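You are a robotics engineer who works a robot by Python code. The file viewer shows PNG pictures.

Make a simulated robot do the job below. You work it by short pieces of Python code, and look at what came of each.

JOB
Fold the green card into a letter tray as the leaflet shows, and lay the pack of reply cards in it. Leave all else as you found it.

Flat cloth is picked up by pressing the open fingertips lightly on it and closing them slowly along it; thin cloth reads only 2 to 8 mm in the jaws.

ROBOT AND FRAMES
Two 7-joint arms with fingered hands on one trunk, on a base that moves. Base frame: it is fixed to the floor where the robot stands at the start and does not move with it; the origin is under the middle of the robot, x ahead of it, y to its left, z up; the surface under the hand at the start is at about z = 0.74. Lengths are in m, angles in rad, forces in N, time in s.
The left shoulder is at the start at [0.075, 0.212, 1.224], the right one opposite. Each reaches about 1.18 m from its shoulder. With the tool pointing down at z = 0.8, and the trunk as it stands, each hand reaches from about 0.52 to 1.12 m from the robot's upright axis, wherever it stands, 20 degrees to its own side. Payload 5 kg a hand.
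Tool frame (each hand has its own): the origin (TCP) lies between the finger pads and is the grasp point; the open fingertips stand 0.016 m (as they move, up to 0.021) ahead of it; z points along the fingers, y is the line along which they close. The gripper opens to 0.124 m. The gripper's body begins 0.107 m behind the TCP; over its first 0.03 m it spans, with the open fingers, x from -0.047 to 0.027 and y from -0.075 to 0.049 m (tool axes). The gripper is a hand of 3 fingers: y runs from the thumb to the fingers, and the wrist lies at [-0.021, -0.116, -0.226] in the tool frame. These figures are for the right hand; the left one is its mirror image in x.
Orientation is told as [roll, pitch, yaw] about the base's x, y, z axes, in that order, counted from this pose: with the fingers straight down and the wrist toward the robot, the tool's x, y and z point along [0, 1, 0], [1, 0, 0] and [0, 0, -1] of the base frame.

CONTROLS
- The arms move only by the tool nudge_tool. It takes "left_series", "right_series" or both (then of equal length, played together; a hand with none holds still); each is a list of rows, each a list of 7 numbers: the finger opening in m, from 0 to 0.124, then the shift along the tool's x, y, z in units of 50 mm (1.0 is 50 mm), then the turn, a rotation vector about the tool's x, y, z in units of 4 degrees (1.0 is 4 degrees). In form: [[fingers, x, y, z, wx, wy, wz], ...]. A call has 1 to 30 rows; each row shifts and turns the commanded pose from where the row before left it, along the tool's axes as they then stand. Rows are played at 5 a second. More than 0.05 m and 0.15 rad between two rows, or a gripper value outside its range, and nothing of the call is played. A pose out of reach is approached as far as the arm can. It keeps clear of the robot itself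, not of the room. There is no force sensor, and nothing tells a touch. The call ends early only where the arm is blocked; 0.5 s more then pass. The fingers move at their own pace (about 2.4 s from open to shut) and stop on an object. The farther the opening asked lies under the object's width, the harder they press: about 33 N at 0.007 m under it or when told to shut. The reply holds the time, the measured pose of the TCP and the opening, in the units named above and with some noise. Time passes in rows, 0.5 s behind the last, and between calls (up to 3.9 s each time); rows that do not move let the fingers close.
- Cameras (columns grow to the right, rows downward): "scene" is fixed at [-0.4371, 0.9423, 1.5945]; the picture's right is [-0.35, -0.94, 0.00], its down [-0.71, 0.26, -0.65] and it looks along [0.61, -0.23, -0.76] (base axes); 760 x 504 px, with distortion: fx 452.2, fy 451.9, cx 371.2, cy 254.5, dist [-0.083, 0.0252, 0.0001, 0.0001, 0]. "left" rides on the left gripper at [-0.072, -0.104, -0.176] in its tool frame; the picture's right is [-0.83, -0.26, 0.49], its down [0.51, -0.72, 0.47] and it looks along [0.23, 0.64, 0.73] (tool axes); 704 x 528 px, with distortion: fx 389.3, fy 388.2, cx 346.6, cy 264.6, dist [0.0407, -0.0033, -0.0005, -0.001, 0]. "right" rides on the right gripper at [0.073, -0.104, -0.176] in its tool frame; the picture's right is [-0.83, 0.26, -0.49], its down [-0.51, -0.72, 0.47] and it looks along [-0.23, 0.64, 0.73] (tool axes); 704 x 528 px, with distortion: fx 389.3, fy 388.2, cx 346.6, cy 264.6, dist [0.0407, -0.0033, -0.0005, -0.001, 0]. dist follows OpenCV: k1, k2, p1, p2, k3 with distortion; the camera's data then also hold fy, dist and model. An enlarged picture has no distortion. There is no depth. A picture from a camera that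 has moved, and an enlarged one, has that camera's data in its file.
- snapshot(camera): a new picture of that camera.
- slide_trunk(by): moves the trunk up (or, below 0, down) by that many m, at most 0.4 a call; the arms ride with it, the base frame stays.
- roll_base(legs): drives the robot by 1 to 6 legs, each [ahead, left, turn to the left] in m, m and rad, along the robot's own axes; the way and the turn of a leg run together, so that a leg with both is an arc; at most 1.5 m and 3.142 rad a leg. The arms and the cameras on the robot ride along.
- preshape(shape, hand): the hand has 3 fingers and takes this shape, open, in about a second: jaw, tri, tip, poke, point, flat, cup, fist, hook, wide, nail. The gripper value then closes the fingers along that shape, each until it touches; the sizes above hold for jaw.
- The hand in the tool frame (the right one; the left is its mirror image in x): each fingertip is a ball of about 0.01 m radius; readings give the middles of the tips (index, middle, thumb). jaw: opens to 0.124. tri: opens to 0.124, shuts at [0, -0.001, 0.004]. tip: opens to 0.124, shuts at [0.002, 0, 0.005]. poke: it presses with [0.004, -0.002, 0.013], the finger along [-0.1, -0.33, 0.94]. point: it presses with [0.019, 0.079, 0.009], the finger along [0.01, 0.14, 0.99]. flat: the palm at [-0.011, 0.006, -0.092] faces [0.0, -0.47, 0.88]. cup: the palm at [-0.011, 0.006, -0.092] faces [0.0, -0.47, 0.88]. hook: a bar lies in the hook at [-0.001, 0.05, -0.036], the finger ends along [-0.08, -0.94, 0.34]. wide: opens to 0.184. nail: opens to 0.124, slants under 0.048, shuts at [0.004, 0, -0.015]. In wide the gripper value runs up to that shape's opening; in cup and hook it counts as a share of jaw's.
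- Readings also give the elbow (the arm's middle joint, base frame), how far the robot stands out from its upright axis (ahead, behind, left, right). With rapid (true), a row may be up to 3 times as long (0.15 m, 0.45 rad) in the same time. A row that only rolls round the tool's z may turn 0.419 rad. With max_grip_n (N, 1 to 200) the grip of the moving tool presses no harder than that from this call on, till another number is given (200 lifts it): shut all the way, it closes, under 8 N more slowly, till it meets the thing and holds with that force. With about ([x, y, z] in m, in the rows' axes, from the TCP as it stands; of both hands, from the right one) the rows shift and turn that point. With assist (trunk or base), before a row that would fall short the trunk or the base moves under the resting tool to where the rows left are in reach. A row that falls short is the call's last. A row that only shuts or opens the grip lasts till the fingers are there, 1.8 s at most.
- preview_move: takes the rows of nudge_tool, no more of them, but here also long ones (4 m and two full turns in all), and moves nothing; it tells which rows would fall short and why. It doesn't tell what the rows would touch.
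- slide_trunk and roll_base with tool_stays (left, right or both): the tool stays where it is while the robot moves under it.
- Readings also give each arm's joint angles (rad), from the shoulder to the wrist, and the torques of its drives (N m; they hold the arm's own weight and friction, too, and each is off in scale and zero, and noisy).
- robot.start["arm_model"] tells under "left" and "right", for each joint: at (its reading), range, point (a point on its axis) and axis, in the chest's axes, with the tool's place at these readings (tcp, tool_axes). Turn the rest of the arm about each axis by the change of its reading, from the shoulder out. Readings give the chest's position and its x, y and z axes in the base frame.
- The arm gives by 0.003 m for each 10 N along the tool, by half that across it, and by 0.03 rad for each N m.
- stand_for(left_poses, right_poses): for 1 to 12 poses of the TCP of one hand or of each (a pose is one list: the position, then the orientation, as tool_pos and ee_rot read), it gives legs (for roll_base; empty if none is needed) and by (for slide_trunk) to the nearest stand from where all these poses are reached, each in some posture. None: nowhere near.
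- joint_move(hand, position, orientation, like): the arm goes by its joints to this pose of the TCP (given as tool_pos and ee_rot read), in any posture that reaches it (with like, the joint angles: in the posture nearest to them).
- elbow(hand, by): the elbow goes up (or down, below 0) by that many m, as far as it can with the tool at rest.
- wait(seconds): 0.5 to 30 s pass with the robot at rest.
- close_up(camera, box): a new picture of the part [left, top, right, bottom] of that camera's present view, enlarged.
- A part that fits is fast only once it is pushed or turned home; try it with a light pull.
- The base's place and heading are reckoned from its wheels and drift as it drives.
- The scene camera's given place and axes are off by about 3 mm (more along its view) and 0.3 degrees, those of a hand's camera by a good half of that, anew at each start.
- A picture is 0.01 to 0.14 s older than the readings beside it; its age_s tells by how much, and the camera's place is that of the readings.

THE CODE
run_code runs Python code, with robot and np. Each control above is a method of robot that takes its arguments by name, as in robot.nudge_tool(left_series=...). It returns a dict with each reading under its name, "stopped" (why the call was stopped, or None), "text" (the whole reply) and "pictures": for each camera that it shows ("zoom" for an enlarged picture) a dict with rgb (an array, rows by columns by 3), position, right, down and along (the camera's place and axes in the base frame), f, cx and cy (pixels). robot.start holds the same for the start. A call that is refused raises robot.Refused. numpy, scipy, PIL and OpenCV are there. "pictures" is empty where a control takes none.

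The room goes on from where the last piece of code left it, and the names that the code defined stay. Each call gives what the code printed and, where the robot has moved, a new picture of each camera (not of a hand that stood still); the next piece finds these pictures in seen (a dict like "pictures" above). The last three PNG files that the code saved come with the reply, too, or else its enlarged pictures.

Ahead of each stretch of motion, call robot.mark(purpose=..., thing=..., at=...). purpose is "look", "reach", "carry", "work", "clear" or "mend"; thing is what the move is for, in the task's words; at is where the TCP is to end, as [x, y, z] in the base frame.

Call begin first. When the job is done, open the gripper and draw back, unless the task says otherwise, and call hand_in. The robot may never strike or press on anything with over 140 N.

Request:
begin()

```text
The code runs in /workdir/runs/start0.
t: 0.0
left_tool_pos: [0.3897, 0.4568, 0.8725]
left_ee_rot: [-0.001, -0.001, 0.001]
left_grip_width: 0.1237
left_shape: jaw
left_fingertips: [[-0.0088, 0.0706, 0.0041], [0.0155, 0.0706, 0.0046], [0.0003, -0.0724, 0.0022]]
left_joint angles: [-0.239, 0.705, 0.778, 2.508, 0.93, -1.323, 0.213]
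left_joint torques: [-2.65, 18.94, 11.34, 8.87, 0.17, 1.43, -0.18]
left_elbow: [-0.1392, 0.5395, 0.947]
right_tool_pos: [0.5991, 0.0054, 0.8901]
right_ee_rot: [0.0, 0.001, 0.001]
right_grip_width: 0.1232
right_shape: jaw
right_fingertips: [[0.0089, 0.0719, 0.0049], [-0.0158, 0.0719, 0.0041], [0.0003, -0.0721, 0.0018]]
right_joint angles: [0.838, 0.03, -0.525, 2.239, -0.134, -1.958, 0.461]
right_joint torques: [26.52, -6.56, 4.33, 14.63, -0.56, 1.27, -0.1]
right_elbow: [0.2639, -0.2064, 0.7847]
trunk travel left (down, up): [-0.419, 0.144]
robot x, y, heading: [0.0007, -0.0027, 0.001]
stands out: [0.697, 0.264, 0.633, 0.295]
chest position: [0.0566, 0.0003, 1.2338]
chest axes: [[0.8802, 0.0, -0.4746], [0.0, 1.0, 0.0], [0.4746, 0.0, 0.8802]]
at 0 s; pictures: scene, right, left
```

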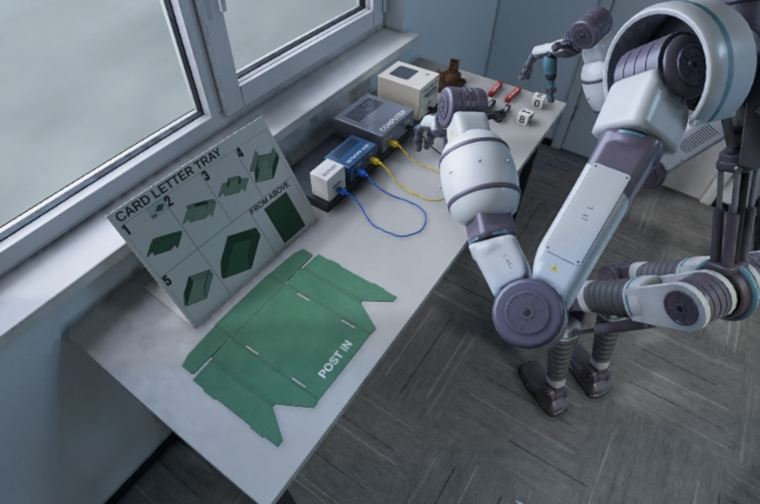

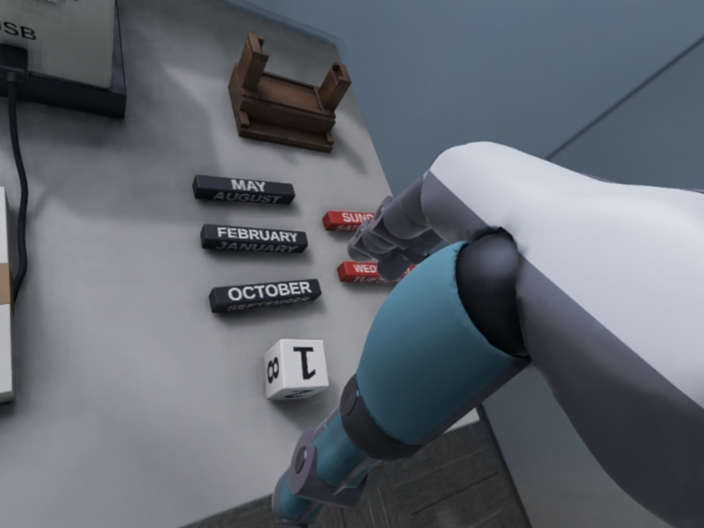

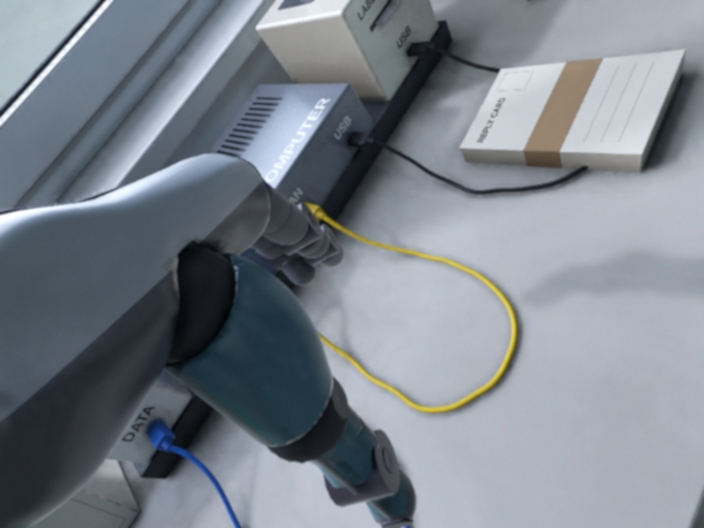

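```python
from PIL import Image
import cv2, json
def save(rgb,name): Image.fromarray(np.asarray(rgb).astype(np.uint8)).save(name)
print(robot.start.keys())
print(robot.start['arm_model'])
for k,v in robot.start['pictures'].items():
    print(k,{a:b for a,b in v.items() if a!='rgb'})
r=robot.close_up(camera='scene',box=[100,110,330,335]); save(r['pictures']['zoom']['rgb'],'leaf.png'); 
print(r['pictures']['zoom']['rgb'].shape, r['text'])
r=robot.close_up(camera='scene',box=[170,235,410,455]); save(r['pictures']['zoom']['rgb'],'card.png'); zc=r['pictures']['zoom']
```

```text
dict_keys(['stopped', 'text', 't', 'left_tool_pos', 'left_ee_rot', 'left_grip_width', 'left_shape', 'left_fingertips', 'left_joint angles', 'left_joint torques', 'left_elbow', 'right_tool_pos', 'right_ee_rot', 'right_grip_width', 'right_shape', 'right_fingertips', 'right_joint angles', 'right_joint torques', 'right_elbow', 'trunk travel left (down, up)', 'robot x, y, heading', 'stands out', 'chest position', 'chest axes', 'pictures', 'arm_model'])
{'left': {'at': [-0.23911, 0.70476, 0.77824, 2.50821, 0.92991, -1.32244, 0.21363], 'range': [[-1.15192, 2.96706], [-0.40143, 2.56563], [-2.56563, 2.56563], [0.03491, 2.51327], [-2.86234, 2.86234], [-2.00713, 2.00713], [-3.00197, 3.00197]], 'point': [[0.02, 0.1279, 0.0], [0.02, 0.2117, 0.0], [-0.0059, 0.3047, -0.1062], [-0.0376, 0.5409, -0.3443], [0.0691, 0.5411, -0.2449], [0.2549, 0.4793, -0.0172], [0.3049, 0.4793, -0.0402]], 'axis': [[0.0, -1.0, 0.0], [0.9716, 0.0, -0.2368], [0.1804, -0.6478, 0.7401], [0.5728, -0.5425, -0.6145], [-0.6187, 0.2056, -0.7583], [-0.0885, -0.9772, -0.1927], [-0.9087, 0.0, 0.4174]], 'slides': [False, False, False, False, False, False, False], 'tcp': [0.4639, 0.458, -0.1608], 'tool_axes': [[0.0, 1.0, 0.0], [0.8802, 0.0, 0.4746], [0.4746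, 0.0, -0.8802]]}, 'right': {'at': [0.83758, 0.03019, -0.52517, 2.23856, -0.13491, -1.95791, 0.46129], 'range': [[-1.15192, 2.96706], [-0.40143, 2.56563], [-2.56563, 2.56563], [0.03491, 2.51327], [-2.86234, 2.86234], [-2.00713, 2.00713], [-3.00197, 3.00197]], 'point': [[0.02, -0.128, 0.0], [0.02, -0.2117, 0.0], [0.1266, -0.2161, -0.096], [0.3965, -0.2082, -0.2973], [0.4311, -0.1397, -0.1733], [0.4321, -0.0159, 0.1003], [0.4821, -0.0159, 0.0773]], 'axis': [[0.0, -1.0, 0.0], [-0.6692, 0.0, -0.7431], [0.7427, -0.0302, -0.6689], [0.3161, -0.8648, 0.3901], [0.0035, 0.4122, 0.9111], [0.1857, -0.8955, 0.4045], [0.9086, -0.0003, -0.4177]], 'slides': [False, False, False, False, False, False, False], 'tcp': [0.641, 0.0054, -0.0434], 'tool_axes': [[0.0003, 1.0, -0.0001], [0.8804, -0.0002, 0.4742], [0.4742, -0.0002, -0.8804]]}}
scene {'position': array([-0.4371,  0.9423,  1.5945]), 'right': array([-0.3452, -0.9385,  0.    ]), 'down': array([-0.7108,  0.2615, -0.653 ]), 'along': array([ 0.6128, -0.2254, -0.7574]), 'f': 452.2, 'cx': 371.2, 'cy': 254.5, 'fy': 451.9, 'dist': array([-0.083 ,  0.0252,  0.0001,  0.0001,  0.    ]), 'model': 'radial', 'age_s': 0.096}
right {'position': array([0.4975, 0.0771, 1.067 ]), 'right': array([ 0.2625, -0.8302,  0.4918]), 'down': array([-0.7217, -0.5073, -0.4711]), 'along': array([ 0.6405, -0.2312, -0.7323]), 'f': 389.3, 'cx': 346.6, 'cy': 264.6, 'fy': 388.2, 'dist': array([ 0.0407, -0.0033, -0.0005, -0.001 ,  0.    ]), 'model': 'radial', 'age_s': 0.091}
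left {'position': array([0.2847, 0.3865, 1.0489]), 'right': array([-0.262 , -0.8292, -0.4937]), 'down': array([-0.7208,  0.5082, -0.4712]), 'along': array([ 0.6417,  0.2324, -0.7309]), 'f': 389.3, 'cx': 346.6, 'cy': 264.6, 'fy': 388.2, 'dist': array([ 0.0407, -0.0033, -0.0005, -0.001 ,  0.    ]), 'model': 'radial', 'age_s': 0.099}
(505, 760, 3) 2.17 times; it has an f, cx and cy of its own
at 0 s; pictures: leaf.png, card.png
```

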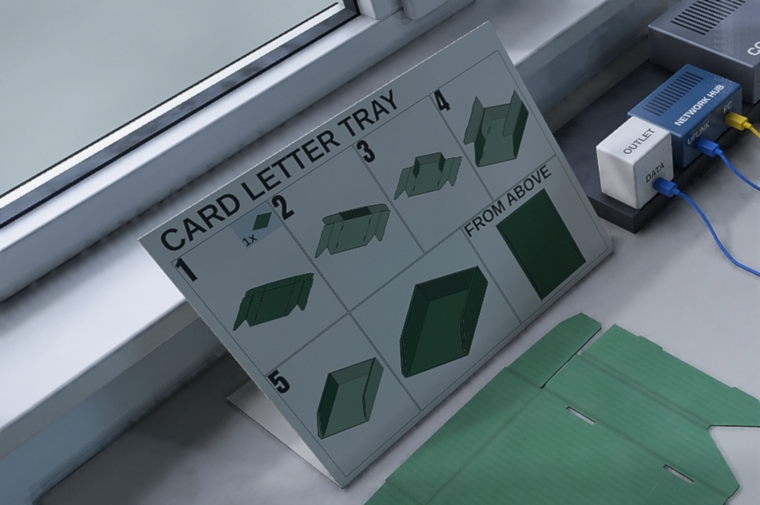

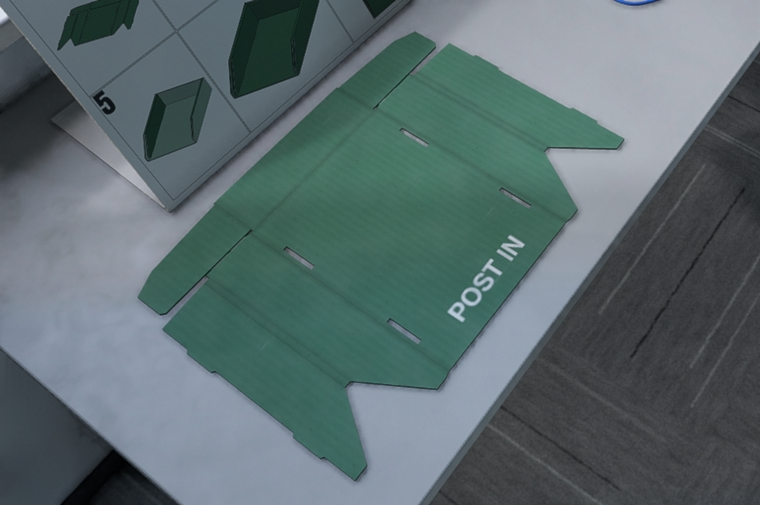

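```python
def pix_ray(p,uv):
    uv=np.atleast_2d(np.array(uv,float))
    K=np.array([[p['f'],0,p['cx']],[0,p.get('fy',p['f']),p['cy']],[0,0,1]])
    d=p.get('dist',None)
    if d is None: d=np.zeros(5)
    n=cv2.undistortPoints(uv.reshape(-1,1,2),K,np.array(d,float)).reshape(-1,2)
    R=np.array([p['right'],p['down'],p['along']]).T
    v=(R@np.c_[n,np.ones(len(n))].T).T
    return v/np.linalg.norm(v,axis=1,keepdims=True)
def on_z(p,uv,z=0.74):
    v=pix_ray(p,uv); o=np.array(p['position'])
    t=(z-o[2])/v[:,2]
    return o+v*t[:,None]
def proj(p,P):
    P=np.atleast_2d(np.array(P,float))
    R=np.array([p['right'],p['down'],p['along']])
    c=(R@(P-np.array(p['position'])).T).T
    x=c[:,0]/c[:,2]; y=c[:,1]/c[:,2]
    d=p.get('dist',None)
    if d is not None:
        k1,k2,p1,p2,k3=d; r2=x*x+y*y
        s=1+k1*r2+k2*r2**2+k3*r2**3
        x,y=x*s+2*p1*x*y+p2*(r2+2*x*x), y*s+p1*(r2+2*y*y)+2*p2*x*y
    return np.c_[p['f']*x+p['cx'],p.get('fy',p['f'])*y+p['cy']]
def topview(p,xr,yr,z=0.74,res=0.001):
    # up = +x, left = +y
    xs=np.arange(xr[1],xr[0],-res); ys=np.arange(yr[1],yr[0],-res)
    X,Y=np.meshgrid(xs,ys,indexing='ij')
    uv=proj(p,np.c_[X.ravel(),Y.ravel(),np.full(X.size,z)]).astype(np.float32)
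    return cv2.remap(np.asarray(p['rgb']).astype(np.uint8),uv[:,0].reshape(X.shape),uv[:,1].reshape(X.shape),cv2.INTER_CUBIC)
S0=robot.start['pictures']['scene']
print({a:b for a,b in zc.items() if a!='rgb'})
print(on_z(S0,[[305,250],[182,366],[280,446],[397,298],[375,331],[315,406],[272,504],[68,332],[566,104],[440,68]]))
save(topview(S0,[-0.3,0.9],[-0.3,1.4],res=0.0015),'top.png')
r=robot.close_up(camera='scene',box=[120,170,250,256]); save(r['pictures']['zoom']['rgb'],'l1.png');z1=r['pictures']['zoom']
r=robot.close_up(camera='scene',box=[195,135,315,215]); save(r['pictures']['zoom']['rgb'],'l2.png');z2=r['pictures']['zoom']
```

```text
{'position': array([-0.4371,  0.9423,  1.5945]), 'right': array([-0.3452, -0.9385,  0.    ]), 'down': array([-0.7108,  0.2615, -0.653 ]), 'along': array([ 0.6128, -0.2254, -0.7574]), 'f': 1006.1, 'cx': 566.9, 'cy': 44.0, 'age_s': 0.096}
[[ 0.32594702  0.83946468  0.74      ]
 [ 0.10186043  1.16537896  0.74      ]
 [-0.12699133  1.00815528  0.74      ]
 [ 0.10935343  0.67792385  0.74      ]
 [ 0.04446426  0.75635019  0.74      ]
 [-0.07440252  0.92575683  0.74      ]
 [-0.21954212  1.0443711   0.74      ]
 [ 0.27357554  1.40602612  0.74      ]
 [ 0.6862715  -0.2218986   0.74      ]
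 [ 1.07796427  0.0940573   0.74      ]]
at 0 s; pictures: top.png, l1.png, l2.png
```

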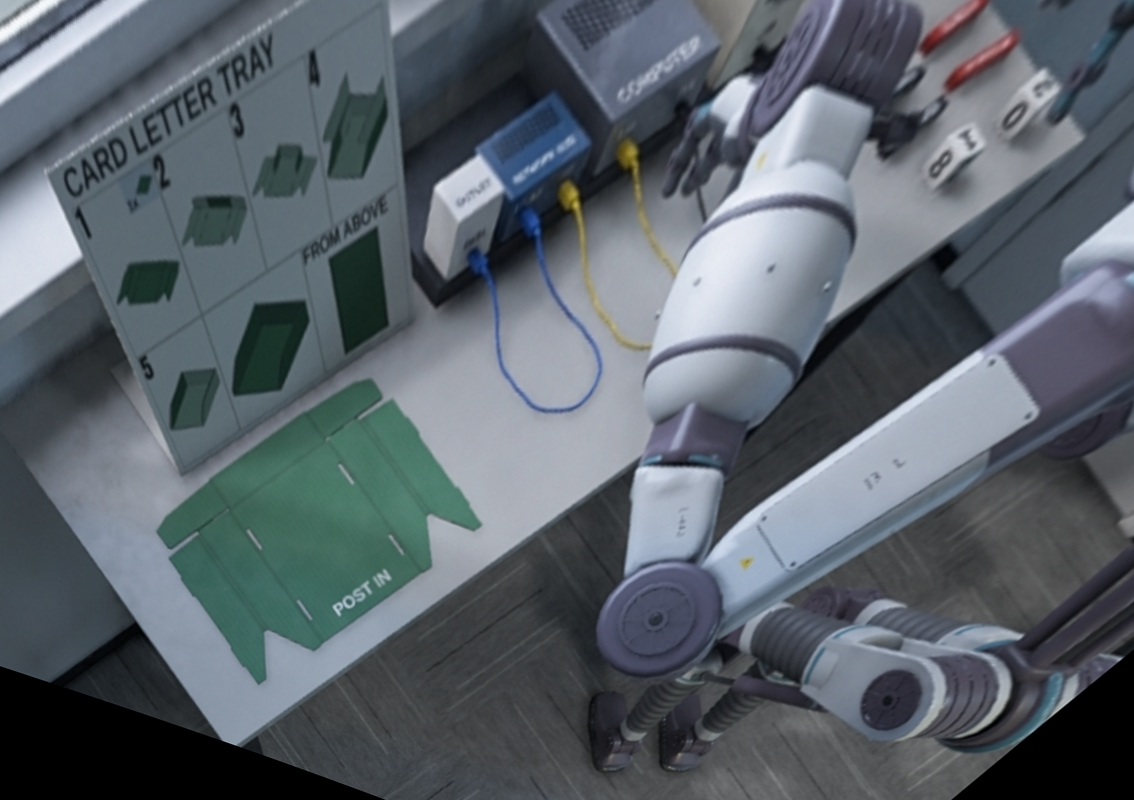

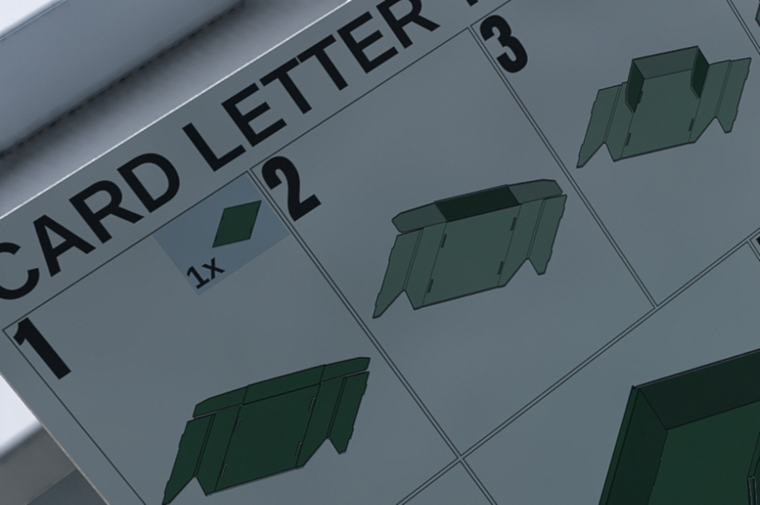

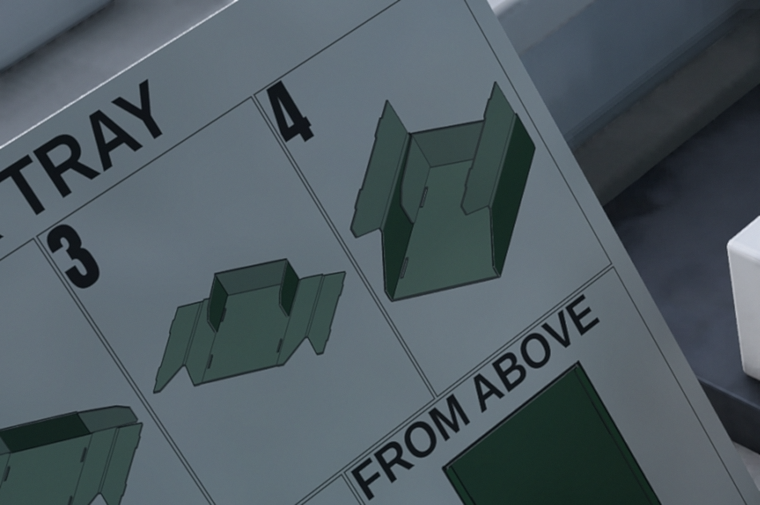

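```python
r=robot.close_up(camera='scene',box=[170,190,310,320]); save(r['pictures']['zoom']['rgb'],'l3.png');z3=r['pictures']['zoom']
r=robot.close_up(camera='scene',box=[170,335,330,450]); save(r['pictures']['zoom']['rgb'],'c1.png');c1=r['pictures']['zoom']
r=robot.close_up(camera='scene',box=[255,240,405,345]); save(r['pictures']['zoom']['rgb'],'c2.png');c2=r['pictures']['zoom']
```

```text
at 0 s; pictures: l3.png, c1.png, c2.png
```

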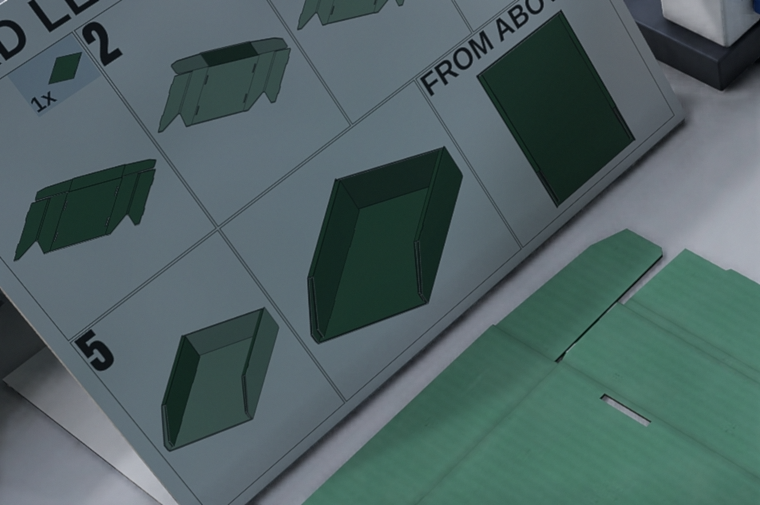

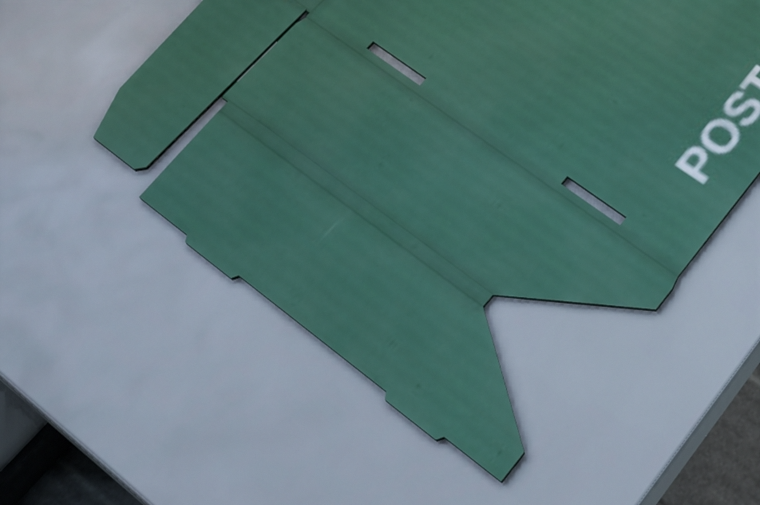

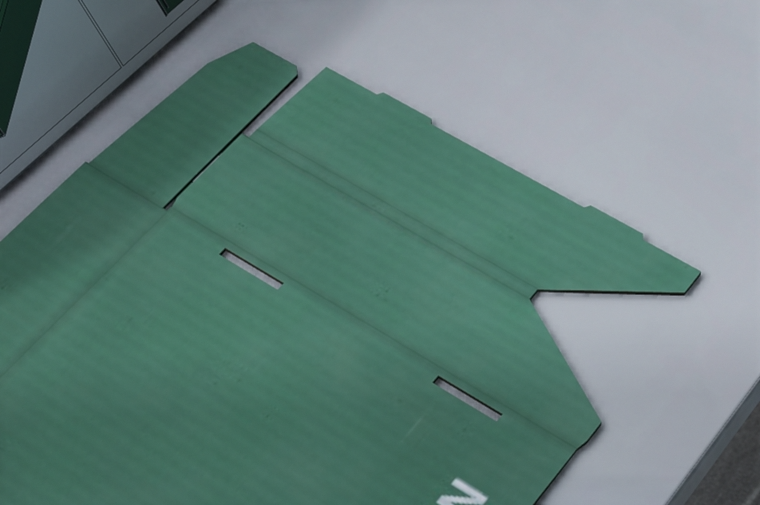

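```python
def topview2(p,o,ang,ur,vr,z=0.74,res=0.0005):
    # frame: v (up in picture) = heading ang; u = right
    ev=np.array([np.cos(ang),np.sin(ang)]); eu=np.array([np.sin(ang),-np.cos(ang)])
    us=np.arange(ur[0],ur[1],res); vs=np.arange(vr[1],vr[0],-res)
    V,U=np.meshgrid(vs,us,indexing='ij')
    XY=np.array(o)[:2]+U.ravel()[:,None]*eu+V.ravel()[:,None]*ev
    uv=proj(p,np.c_[XY,np.full(len(XY),z)]).astype(np.float32)
    return cv2.remap(np.asarray(p['rgb']).astype(np.uint8),uv[:,0].reshape(U.shape),uv[:,1].reshape(U.shape),cv2.INTER_CUBIC)
def grid(img,ur,vr,res,step=0.05):
    img=img.copy()
    for u in np.arange(np.ceil(ur[0]/step)*step,ur[1],step):
        c=int(round((u-ur[0])/res)); img[:12,c:c+1]=(255,255,0); cv2.putText(img,'%.2f'%u,(c+2,24),0,0.4,(255,255,0),1)
        for v in np.arange(np.ceil(vr[0]/step)*step,vr[1],step):
            rr=int(round((vr[1]-v)/res)); cv2.circle(img,(c,rr),1,(255,0,0),-1)
    for v in np.arange(np.ceil(vr[0]/step)*step,vr[1],step):
        rr=int(round((vr[1]-v)/res)); img[rr:rr+1,:12]=(255,255,0); cv2.putText(img,'%.2f'%v,(14,rr+4),0,0.4,(255,255,0),1)
    return img
a=on_z(zc,[[441,388],[573,217]],0.742); print(a)
d=a[1]-a[0]; ang0=np.arctan2(d[1],d[0])+np.pi/2; o0=a.mean(0); print(np.degrees(ang0),o0,np.linalg.norm(d))
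ur=[-0.3,0.3]; vr=[-0.1,0.38]
save(grid(topview2(zc,o0,ang0,ur,vr,0.742),ur,vr,0.0005),'top.png')
ur=[-0.5,1.5]; vr=[-0.8,0.8]
save(grid(topview2(S0,o0,ang0,ur,vr,0.74,0.002),ur,vr,0.002,0.2),'top2.png')
```

```text
[[-0.0781085   0.9261756   0.742     ]
 [ 0.04173226  0.75985271  0.742     ]]
35.77390973263639 [-0.01818812  0.84301415  0.742     ] 0.20500026711070884
at 0 s; pictures: top.png, top2.png
```

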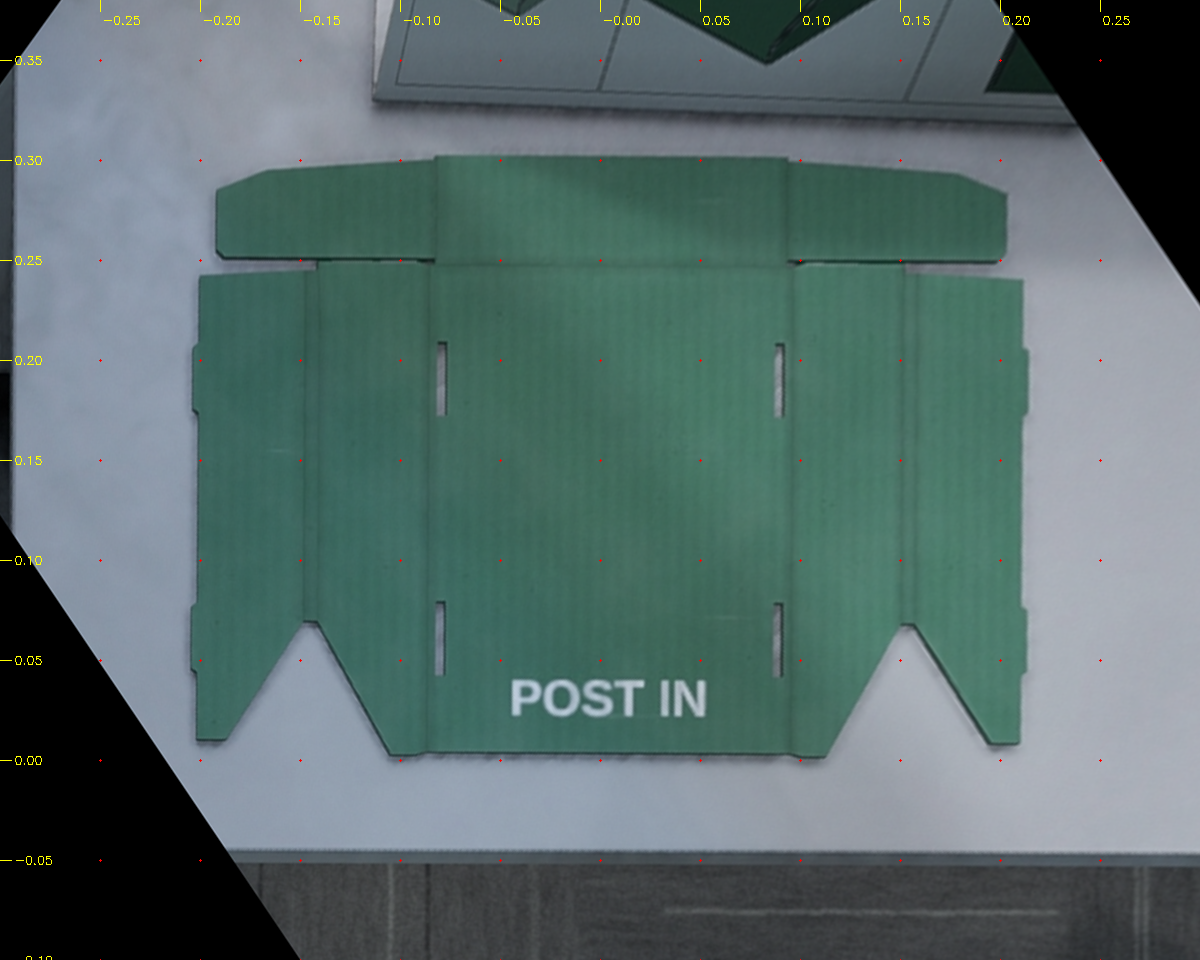

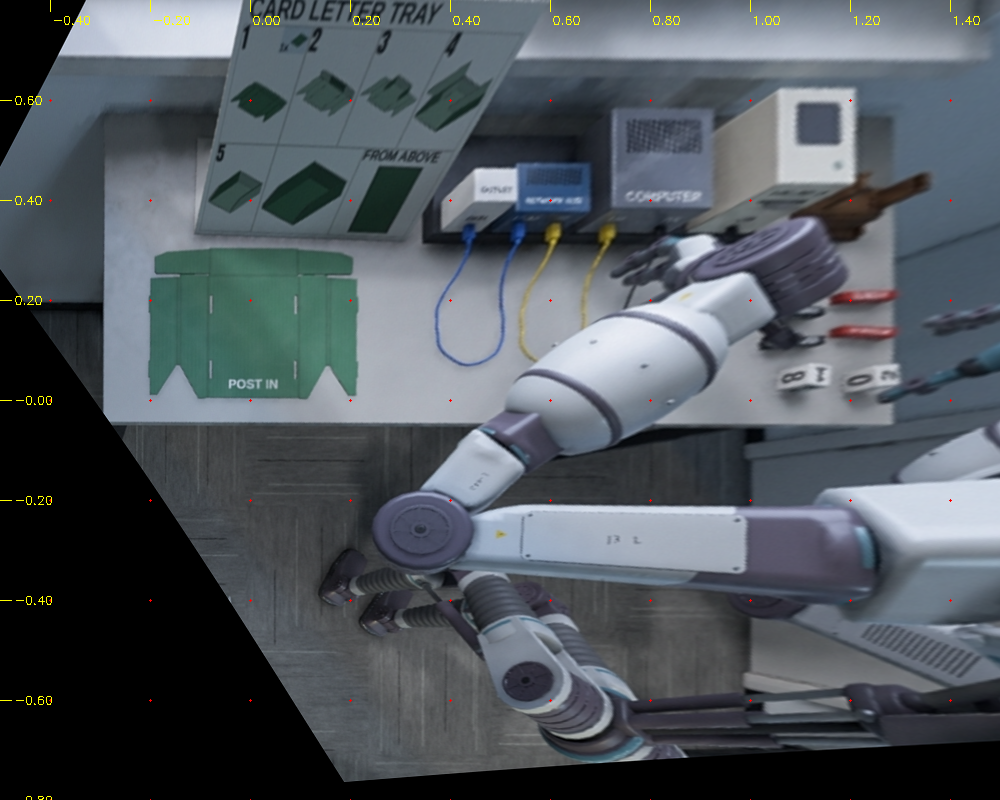

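```python
r=robot.close_up(camera='scene',box=[490,0,630,110]); save(r['pictures']['zoom']['rgb'],'a.png')
r=robot.close_up(camera='left',box=[230,180,390,310]); save(r['pictures']['zoom']['rgb'],'b.png')
r=robot.close_up(camera='left',box=[420,20,704,230]); save(r['pictures']['zoom']['rgb'],'c.png'); zpack=r['pictures']['zoom']
L0=robot.start['pictures']['left']; R0=robot.start['pictures']['right']
```

```text
at 0 s; pictures: a.png, b.png, c.png
```

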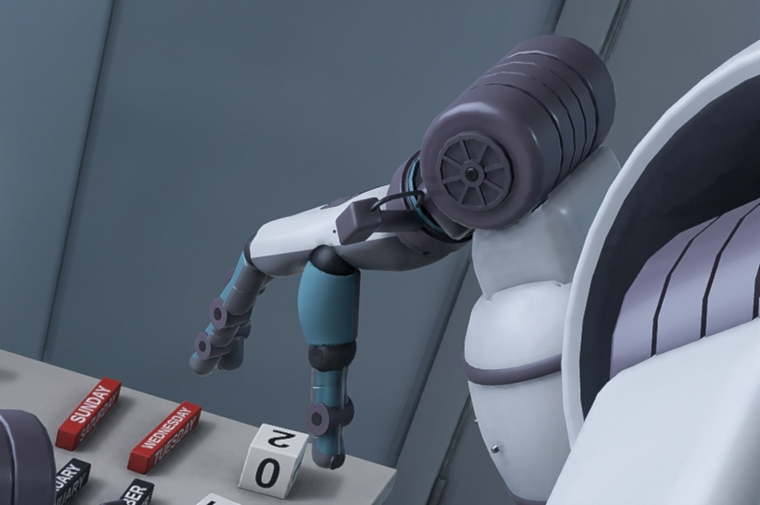

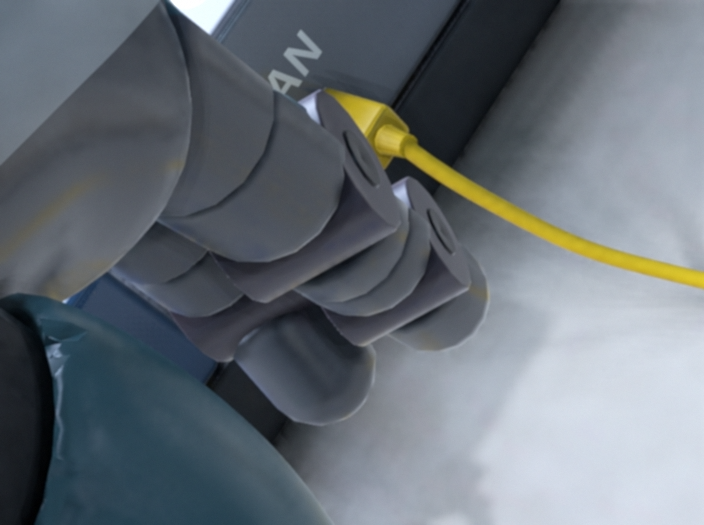

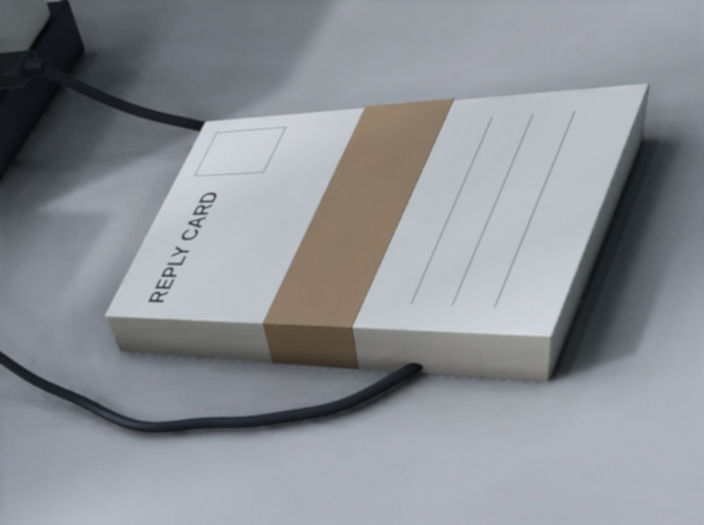

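```python
r=robot.close_up(camera='scene',box=[515,50,570,95]); save(r['pictures']['zoom']['rgb'],'a.png')
r=robot.close_up(camera='right',box=[250,430,380,528]); save(r['pictures']['zoom']['rgb'],'b.png')
r=robot.close_up(camera='right',box=[330,190,440,290]); save(r['pictures']['zoom']['rgb'],'c.png')
def tri(obs):
    A=np.zeros((3,3)); b=np.zeros(3); L=[]
    for p,uv in obs:
        v=pix_ray(p,uv)[0]; o=np.array(p['position']); M=np.eye(3)-np.outer(v,v); A+=M; b+=M@o; L.append((M,o))
    X=np.linalg.solve(A,b)
    return X,[round(float(np.linalg.norm(M@(X-o))),4) for M,o in L]
for z in (0.74,0.755,0.76):
    P=on_z(zpack,[[107,316],[552,337],[649,84],[204,121]],z); print(z,P.round(4),np.linalg.norm(P-np.roll(P,1,0),axis=1))
print(on_z(zpack,[[120,350],[549,379]],0.74))
```

```text
0.74 [[0.6133 0.3191 0.74  ]
 [0.4913 0.2191 0.74  ]
 [0.5631 0.1322 0.74  ]
 [0.6871 0.2329 0.74  ]] [0.11340666 0.15777578 0.11271646 0.15976808]
0.755 [[0.5973 0.3224 0.755 ]
 [0.4813 0.2272 0.755 ]
 [0.5496 0.1445 0.755 ]
 [0.6675 0.2404 0.755 ]] [0.1078997  0.15011428 0.10724302 0.15200984]
0.76 [[0.592  0.3234 0.76  ]
 [0.4779 0.2299 0.76  ]
 [0.5451 0.1486 0.76  ]
 [0.661  0.2429 0.76  ]] [0.10606405 0.14756045 0.10541854 0.14942376]
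[[0.59181551 0.32380633 0.74      ]
 [0.47799334 0.2297997  0.74      ]]
at 0 s; pictures: a.png, b.png, c.png
```

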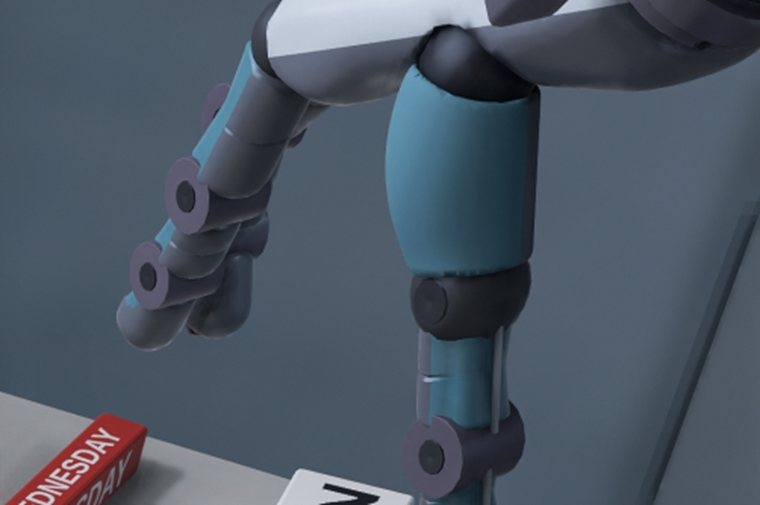

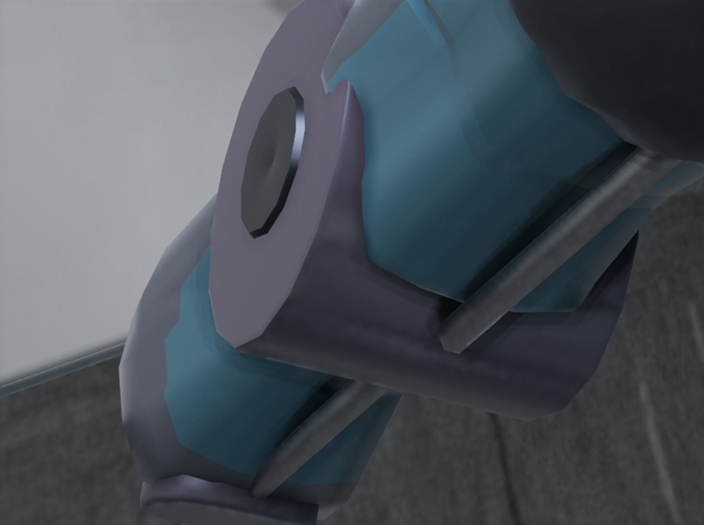

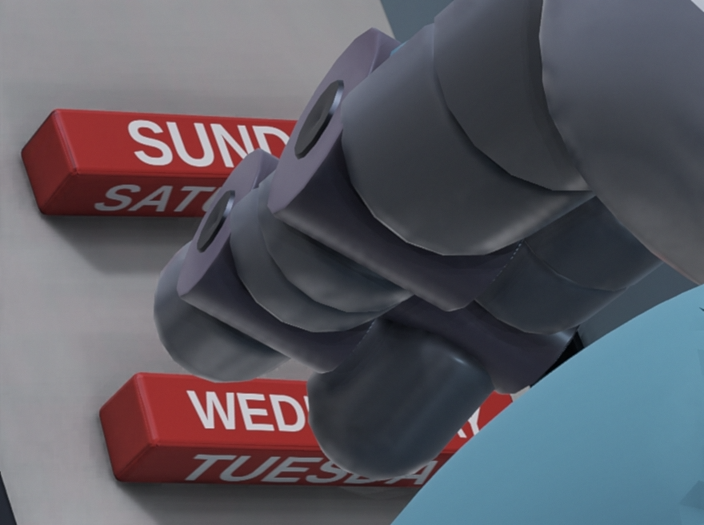

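```python
from scipy.spatial.transform import Rotation as Rot, Slerp
from scipy.optimize import least_squares
AM=robot.start['arm_model']
RB=np.array([[0,1,0],[1,0,0],[0,0,-1]],float).T   # columns: tool axes in base for rpy=0
def rpy2R(r): return Rot.from_euler('xyz',r).as_matrix()@RB
def R2rpy(R): return Rot.from_matrix(R@RB.T).as_euler('xyz')
def fk_chest(h,q):
    m=AM[h]; R=np.eye(3); t=np.zeros(3); pts=[]
    for i in range(7):
        a=np.array(m['axis'][i]); a=a/np.linalg.norm(a); p=np.array(m['point'][i])
        pts.append(R@p+t)
        Ri=Rot.from_rotvec(a*(q[i]-m['at'][i])).as_matrix()
        t=R@(p-Ri@p)+t; R=R@Ri
    return R@np.array(m['tcp'])+t, R@np.array(m['tool_axes']).T, np.array(pts)
def chest(st): return np.array(st['chest position']), np.array(st['chest axes']).T
def fk(h,q,ch):
    p,R,pts=fk_chest(h,q); return ch[0]+ch[1]@p, ch[1]@R, ch[0]+pts@ch[1].T
st=robot.start; ch0=chest(st)
for h in ('left','right'):
    p,R,pts=fk(h,st[h+'_joint angles'],ch0); print(p,R2rpy(R)); print(pts.round(3))
def ik(h,p,R,ch,q0,wmid=0.02):
    rg=np.array(AM[h]['range']); mid=rg.mean(1); half=(rg[:,1]-rg[:,0])/2
    q0=np.clip(q0,rg[:,0]+1e-3,rg[:,1]-1e-3)
    def f(q):
        pp,RR,_=fk(h,q,ch)
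        return np.r_[(pp-p)*10,Rot.from_matrix(RR@R.T).as_rotvec()*2,wmid*((q-mid)/half)**3,0.005*(q-q0)]
    s=least_squares(f,q0,bounds=(rg[:,0],rg[:,1]),max_nfev=60)
    pp,RR,pts=fk(h,s.x,ch)
    return s.x,np.linalg.norm(pp-p),np.linalg.norm(Rot.from_matrix(RR@R.T).as_rotvec()),np.min(np.minimum(s.x-rg[:,0],rg[:,1]-s.x)),pts
np.set_printoptions(precision=4,suppress=True,linewidth=160)
qR=np.array(st['right_joint angles'])
for D in (0.45,0.55,0.65):
    print('D',D)
    for nm,p,r in [('back',[D+0.3,-0.03,0.75],[0,0,0]),('wall out',[D+0.12,-0.22,0.75],[0,0,1.57]),('wall in',[D+0.12,-0.05,0.77],[0,0,1.57]),('wall top',[D+0.12,-0.09,0.87],[0,0,1.57]),('wall out tilt',[D+0.03,-0.22,0.74],[0,-0.6,1.57]),('hold',[D+0.12,-0.04,0.75],[0,0,0.8]),('cross',[D+0.12,0.2,0.75],[0,0,1.57]),('neg',[D+0.12,-0.2,0.75],[0,0,-1.57]),('pack',[D+0.2,-0.8,0.75],[0,0,0])]:
        q,e,er,mg,pts=ik('right',np.array(p),rpy2R(r),ch0,qR)
        print('  ',nm,q.round(2),round(e,4),round(er,3),round(mg,2),pts[3].round(2))
```

```text
[0.38853395 0.45834791 0.87196604] [ 0.00040347  0.0007253  -0.00059115]
[[ 7.400e-02  1.280e-01  1.224e+00]
 [ 7.400e-02  2.120e-01  1.224e+00]
 [ 1.000e-03  3.050e-01  1.143e+00]
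 [-1.400e-01  5.410e-01  9.490e-01]
 [ 1.000e-03  5.410e-01  9.850e-01]
 [ 2.730e-01  4.800e-01  1.098e+00]
 [ 3.060e-01  4.800e-01  1.054e+00]]
[0.60019095 0.00588568 0.89177827] [4.14134739e-04 9.66323319e-05 7.16905066e-04]
[[ 0.074 -0.128  1.224]
 [ 0.074 -0.211  1.224]
 [ 0.123 -0.216  1.089]
 [ 0.265 -0.208  0.784]
 [ 0.354 -0.139  0.877]
 [ 0.484 -0.016  1.117]
 [ 0.518 -0.016  1.073]]
D 0.45
   back [ 0.99  0.29 -0.66  1.79  0.13 -1.49  0.69] 0.0 0.0 0.52 [ 0.32 -0.33  0.83]
   wall out [ 0.83  0.85 -0.5   1.92  1.44 -1.37 -0.98] 0.0 0.0 0.59 [ 0.21 -0.56  0.92]
   wall in [ 1.09  0.7  -0.85  1.98  1.3  -1.27 -0.65] 0.0 0.0 0.54 [ 0.31 -0.5   0.92]
   wall top [ 1.19  0.79 -0.77  2.07  1.45 -1.37 -0.59] 0.0 0.0 0.44 [ 0.32 -0.53  0.97]
   wall out tilt [ 0.37  0.65 -0.01  1.86  1.88 -1.43 -1.41] 0.0 0.0 0.58 [ 0.06 -0.5   0.84]
   hold [ 0.83  0.61 -0.7   2.15  0.64 -1.28  0.13] 0.0 0.0 0.37 [ 0.23 -0.47  0.85]
   cross [ 1.24  0.27 -1.12  1.75  1.05 -1.22 -0.39] 0.0 0.0 0.67 [ 0.41 -0.31  0.89]
   neg [ 0.6  -0.27 -0.1   2.02 -1.02 -1.99  1.19] 0.0 0.0 0.02 [ 0.16 -0.08  0.77]
   pack [ 0.69  0.85  0.36  1.19  1.02 -1.18 -0.57] 0.0 0.0 0.83 [ 0.17 -0.58  0.93]
D 0.55
   back [ 1.17  0.26 -0.71  1.5   0.22 -1.36  0.67] 0.0 0.0 0.65 [ 0.39 -0.31  0.88]
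   wall out [ 1.06  0.76 -0.64  1.65  1.48 -1.39 -1.07] 0.0 0.0 0.62 [ 0.29 -0.53  0.94]
   wall in [ 1.2   0.59 -0.84  1.71  1.35 -1.32 -0.8 ] 0.0 0.0 0.69 [ 0.36 -0.45  0.93]
   wall top [ 1.34  0.7  -0.85  1.8   1.5  -1.37 -0.73] 0.0 0.0 0.64 [ 0.38 -0.5   0.99]
   wall out tilt [ 0.63  0.62 -0.13  1.64  1.87 -1.46 -1.42] 0.0 0.0 0.54 [ 0.16 -0.49  0.84]
   hold [ 0.99  0.54 -0.72  1.91  0.74 -1.23  0.03] 0.0 0.0 0.6 [ 0.3  -0.44  0.87]
   cross [ 1.32  0.19 -1.05  1.48  1.15 -1.21 -0.59] 0.0 0.0 0.6 [ 0.44 -0.27  0.92]
   neg [ 0.79 -0.24 -0.05  1.77 -0.96 -1.97  1.25] 0.0 0.0 0.04 [ 0.25 -0.1   0.79]
   pack [ 1.05  0.8   0.18  0.87  0.91 -1.14 -0.66] 0.0 0.0 0.84 [ 0.28 -0.56  0.96]
D 0.65
   back [ 1.36  0.19 -0.78  1.13  0.31 -1.18  0.63] 0.0 0.0 0.59 [ 0.45 -0.28  0.94]
   wall out [ 1.26  0.63 -0.72  1.33  1.5  -1.42 -1.2 ] 0.0 0.0 0.59 [ 0.37 -0.48  0.96]
   wall in [ 1.33  0.45 -0.83  1.39  1.38 -1.36 -0.97] 0.0 0.0 0.65 [ 0.42 -0.4   0.94]
   wall top [ 1.41  0.53 -0.78  1.48  1.46 -1.47 -0.89] 0.0 0.0 0.53 [ 0.43 -0.43  0.98]
   wall out tilt [ 0.88  0.56 -0.24  1.36  1.85 -1.51 -1.47] 0.0 0.0 0.49 [ 0.26 -0.46  0.86]
   hold [ 1.1   0.42 -0.67  1.64  0.79 -1.22 -0.13] 0.0 0.0 0.79 [ 0.35 -0.39  0.88]
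   cross [ 1.43  0.08 -1.    1.14  1.24 -1.21 -0.81] 0.0 0.0 0.48 [ 0.47 -0.22  0.95]
   neg [ 1.   -0.2  -0.04  1.47 -0.86 -1.93  1.36] 0.0 0.0 0.07 [ 0.33 -0.12  0.83]
   pack [ 1.6   0.69  0.25  0.16  0.59 -0.92 -0.96] 0.0044 0.024 0.13 [ 0.41 -0.52  1.09]
at 0 s; pictures: none, as the robot has not moved
```

```python
r=robot.snapshot(camera='scene'); print(r.keys()); print(r['text'])
ST=dict(robot.start)
CMD={h:[np.array(ST[h+'_tool_pos']),rpy2R(ST[h+'_ee_rot']),0.124] for h in ('left','right')}
def upd(r):
    for k,v in r.items():
        if k not in('pictures',): ST[k]=v
def meas(h): return np.array(ST[h+'_tool_pos']),rpy2R(ST[h+'_ee_rot'])
def sync(h):
    p,R=meas(h); CMD[h][0]=p; CMD[h][1]=R
def rows_for(h,poses):
    p,R,g=CMD[h]; rows=[]
    for (p2,R2,g2) in poses:
        d=R.T@(np.array(p2)-p); w=Rot.from_matrix(R.T@R2).as_rotvec()
        rows.append([float(g2)]+list(map(float,d/0.05))+list(map(float,np.degrees(w)/4)))
        p,R=np.array(p2),R2
    return rows
def path(h,wps,n=None,step=0.04,rstep=0.12,ease=True,start=None,smooth=0):
    """poses through the waypoints (p,R,g), evenly timed"""
    W=[tuple(start or CMD[h])]+[tuple(w) for w in wps]
    c=[0]
    for a,b in zip(W[:-1],W[1:]):
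        c.append(c[-1]+max(np.linalg.norm(np.array(b[0])-a[0])/step,Rot.from_matrix(a[1].T@b[1]).magnitude()/rstep,1e-3))
    c=np.array(c)
    if n is None: n=int(np.ceil(c[-1]*(1.15 if ease else 1)))+(1 if ease else 0)
    s=np.arange(1,n+1)/n
    if ease:
        k=0.13; s=np.where(s<k,s*s/(2*k),np.where(s>1-k,(1-k)-(1-s)**2/(2*k),s-k/2))/(1-k)
    s=np.clip(s*c[-1],0,c[-1])
    P=np.array([w[0] for w in W],float); G=np.array([w[2] for w in W],float)
    sl=Slerp(c,Rot.from_matrix(np.array([w[1] for w in W])))
    return [(np.array([np.interp(t,c,P[:,i]) for i in range(3)]),sl(t).as_matrix(),float(np.interp(t,c,G))) for t in s]
def play(left=None,right=None,preview=False,**kw):
    n=max(len(left or []),len(right or [])); Pz={}
    for h,ps in(('left',left),('right',right)):
        if ps: Pz[h]=list(ps)+[ps[-1]]*(n-len(ps))
    if preview:
        return robot.preview_move(**{h+'_series':rows_for(h,ps[:30]) for h,ps in Pz.items()})['text']
    for i in range(0,n,30):
        r=robot.nudge_tool(**{h+'_series':rows_for(h,ps[i:i+30]) for h,ps in Pz.items()},**kw); upd(r)
        for h,ps in Pz.items(): CMD[h]=list(ps[i:i+30][-1])
        if r['stopped']:
            print('STOPPED',r['stopped'],r['text']); break
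    for h in Pz:
        p,R=meas(h); print(h,'pos',p,'err mm',((p-CMD[h][0])*1000).round(1),'rot err',np.degrees(Rot.from_matrix(R@CMD[h][1].T).as_rotvec()).round(2),'g',ST[h+'_grip_width'],'elbow',ST[h+'_elbow'])
    return r
pl=path('left',[(np.array([0.56,0.24,0.92]),rpy2R([0,0,-0.25]),0.124)])
print(len(pl),play(left=pl,preview=True))
```

```text
dict_keys(['stopped', 'text', 'taken', 'pictures'])
taken
10 left hand would fall short: row 2, 3 (row 2: joint 4 at its end (1 is at the shoulder); short by 0.021 m and 0.017 rad; another posture of the arm reaches the last pose; with assist the robot looks for a place from which the rows are in reach)
left fingertips at the last pose, as now bent (base frame): [[0.626, 0.214, 0.915], [0.632, 0.239, 0.914], [0.49, 0.259, 0.917]]
at 0 s; pictures: scene
```

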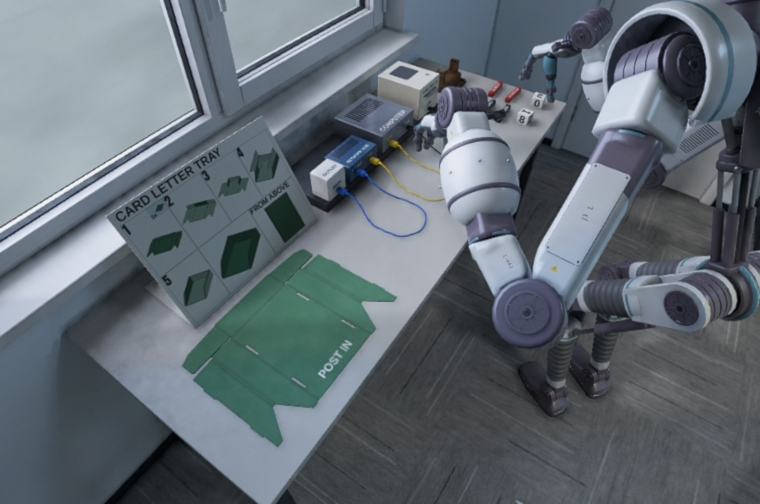

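```python
pl=path('left',[(np.array([0.46,0.42,0.885]),rpy2R([0,0,-0.05]),0.124),(np.array([0.53,0.33,0.905]),rpy2R([0,0,-0.15]),0.124),(np.array([0.56,0.24,0.92]),rpy2R([0,0,-0.25]),0.124)])
t=play(left=pl,preview=True); print(t)
eu0=np.array([np.sin(ang0),-np.cos(ang0),0]); ev0=np.array([np.cos(ang0),np.sin(ang0),0])
goal=(o0+0.05*eu0-0.595*ev0)[:2]; th=ang0-0.001
dl=goal-np.array([0.0007,-0.0027])
Vm=np.array([[np.sin(th)/th,-(1-np.cos(th))/th],[(1-np.cos(th))/th,np.sin(th)/th]])
leg=np.linalg.solve(Vm,dl); print(goal,leg)
if 'fall short' not in t:
    robot.mark(purpose='reach',thing='green card',at=[0.56,0.24,0.92])
    r=play(left=pl); L1=r['pictures']['left']; print(r['text'])
    c,s=np.cos(th),np.sin(th)
    robot.mark(purpose='reach',thing='green card',at=[float(goal[0]+0.56*c-0.24*s),float(goal[1]+0.56*s+0.24*c),0.92])
    r=robot.roll_base(legs=[[float(leg[0]),float(leg[1]),float(th)]]); upd(r); print(r['text'])
    save(L1['rgb'],'L1.png')
```

```text
every row is in reach
left fingertips at the last pose, as now bent (base frame): [[0.626, 0.215, 0.915], [0.632, 0.239, 0.914], [0.49, 0.259, 0.917]]
[-0.4717  0.4546] [-0.3145  0.5897]
left pos [0.5588 0.2425 0.9183] err mm [-1.2  2.5 -1.7] rot err [ 0.52  0.16 -0.12] g 0.1235 elbow [0.1912, 0.5889, 0.9482]
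Traceback (most recent call last):
  File "code9", line 11, in <module>
    r=play(left=pl); L1=r['pictures']['left']; print(r['text'])
                        ~~~~~~~~~~~~~^^^^^^^^
KeyError: 'left'
at 2 s; pictures: scene, left
```

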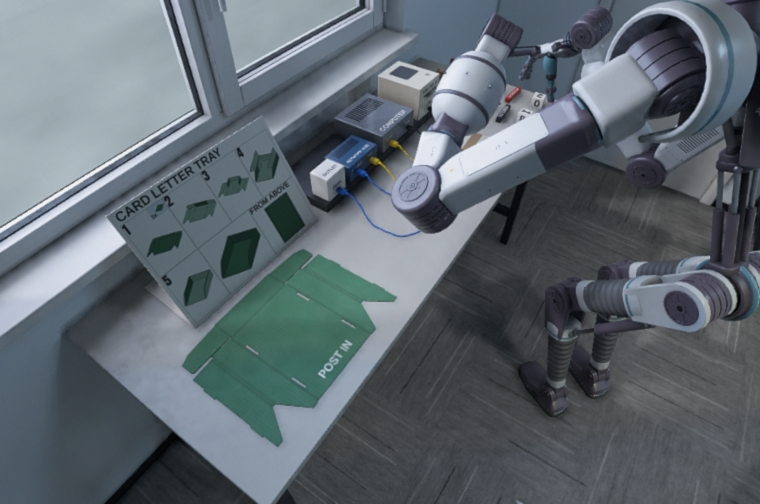

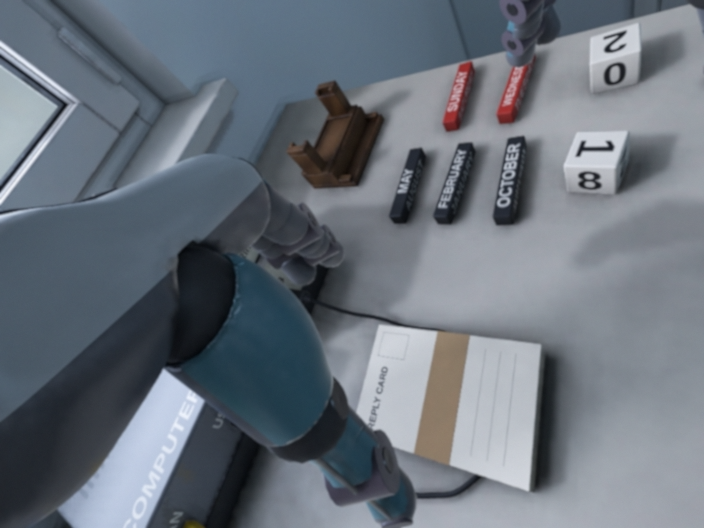

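```python
L1=seen['left']
for a,b in [([552,337],[530,490]),([649,84],[542,344]),([204,121],[378,324])]:
    print(tri([(zpack,a),(L1,b)]))
c,s=np.cos(th),np.sin(th)
robot.mark(purpose='reach',thing='green card',at=[float(goal[0]+0.56*c-0.24*s),float(goal[1]+0.56*s+0.24*c),0.92])
r=robot.roll_base(legs=[[float(leg[0]),float(leg[1]),float(th)]]); upd(r); print(r['text'])
```

```text
(array([0.4775, 0.2296, 0.76  ]), [0.0005, 0.0005])
(array([0.5434, 0.1492, 0.7612]), [0.0007, 0.0007])
(array([0.6581, 0.2436, 0.7618]), [0.0005, 0.0005])
t: 8.3
left_tool_pos: [-0.1507, 0.9648, 0.9197]
left_ee_rot: [0.003, 0.004, 0.359]
left_grip_width: 0.1235
left_shape: jaw
left_fingertips: [[-0.0088, 0.0706, 0.0041], [0.0155, 0.0706, 0.0046], [0.0003, -0.0724, 0.0022]]
left_joint angles: [0.77, 0.922, -0.271, 2.416, 0.785, -1.538, 0.579]
left_joint torques: [19.18, 19.75, 12.56, 7.23, -0.23, 1.39, -0.17]
left_elbow: [-0.651, 1.0337, 0.9476]
right_tool_pos: [0.0178, 0.7951, 0.8916]
right_ee_rot: [0.0, -0.001, 0.609]
right_grip_width: 0.1234
right_shape: jaw
right_fingertips: [[0.0089, 0.0719, 0.0049], [-0.0158, 0.0719, 0.0041], [0.0003, -0.0721, 0.0018]]
right_joint angles: [0.838, 0.03, -0.525, 2.239, -0.134, -1.958, 0.461]
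right_joint torques: [26.37, -6.96, 4.22, 14.79, -0.63, 1.29, -0.1]
right_elbow: [-0.1332, 0.4291, 0.7866]
trunk travel left (down, up): [-0.419, 0.144]
robot x, y, heading: [-0.4732, 0.4468, 0.614]
stands out: [0.697, 0.264, 0.682, 0.295]
chest position: [-0.4231, 0.4775, 1.2354]
chest axes: [[0.7208, 0.5052, -0.4745], [-0.574, 0.8188, -0.0002], [0.3884, 0.2725, 0.8802]]
at 8 s; pictures: scene, right, left
```

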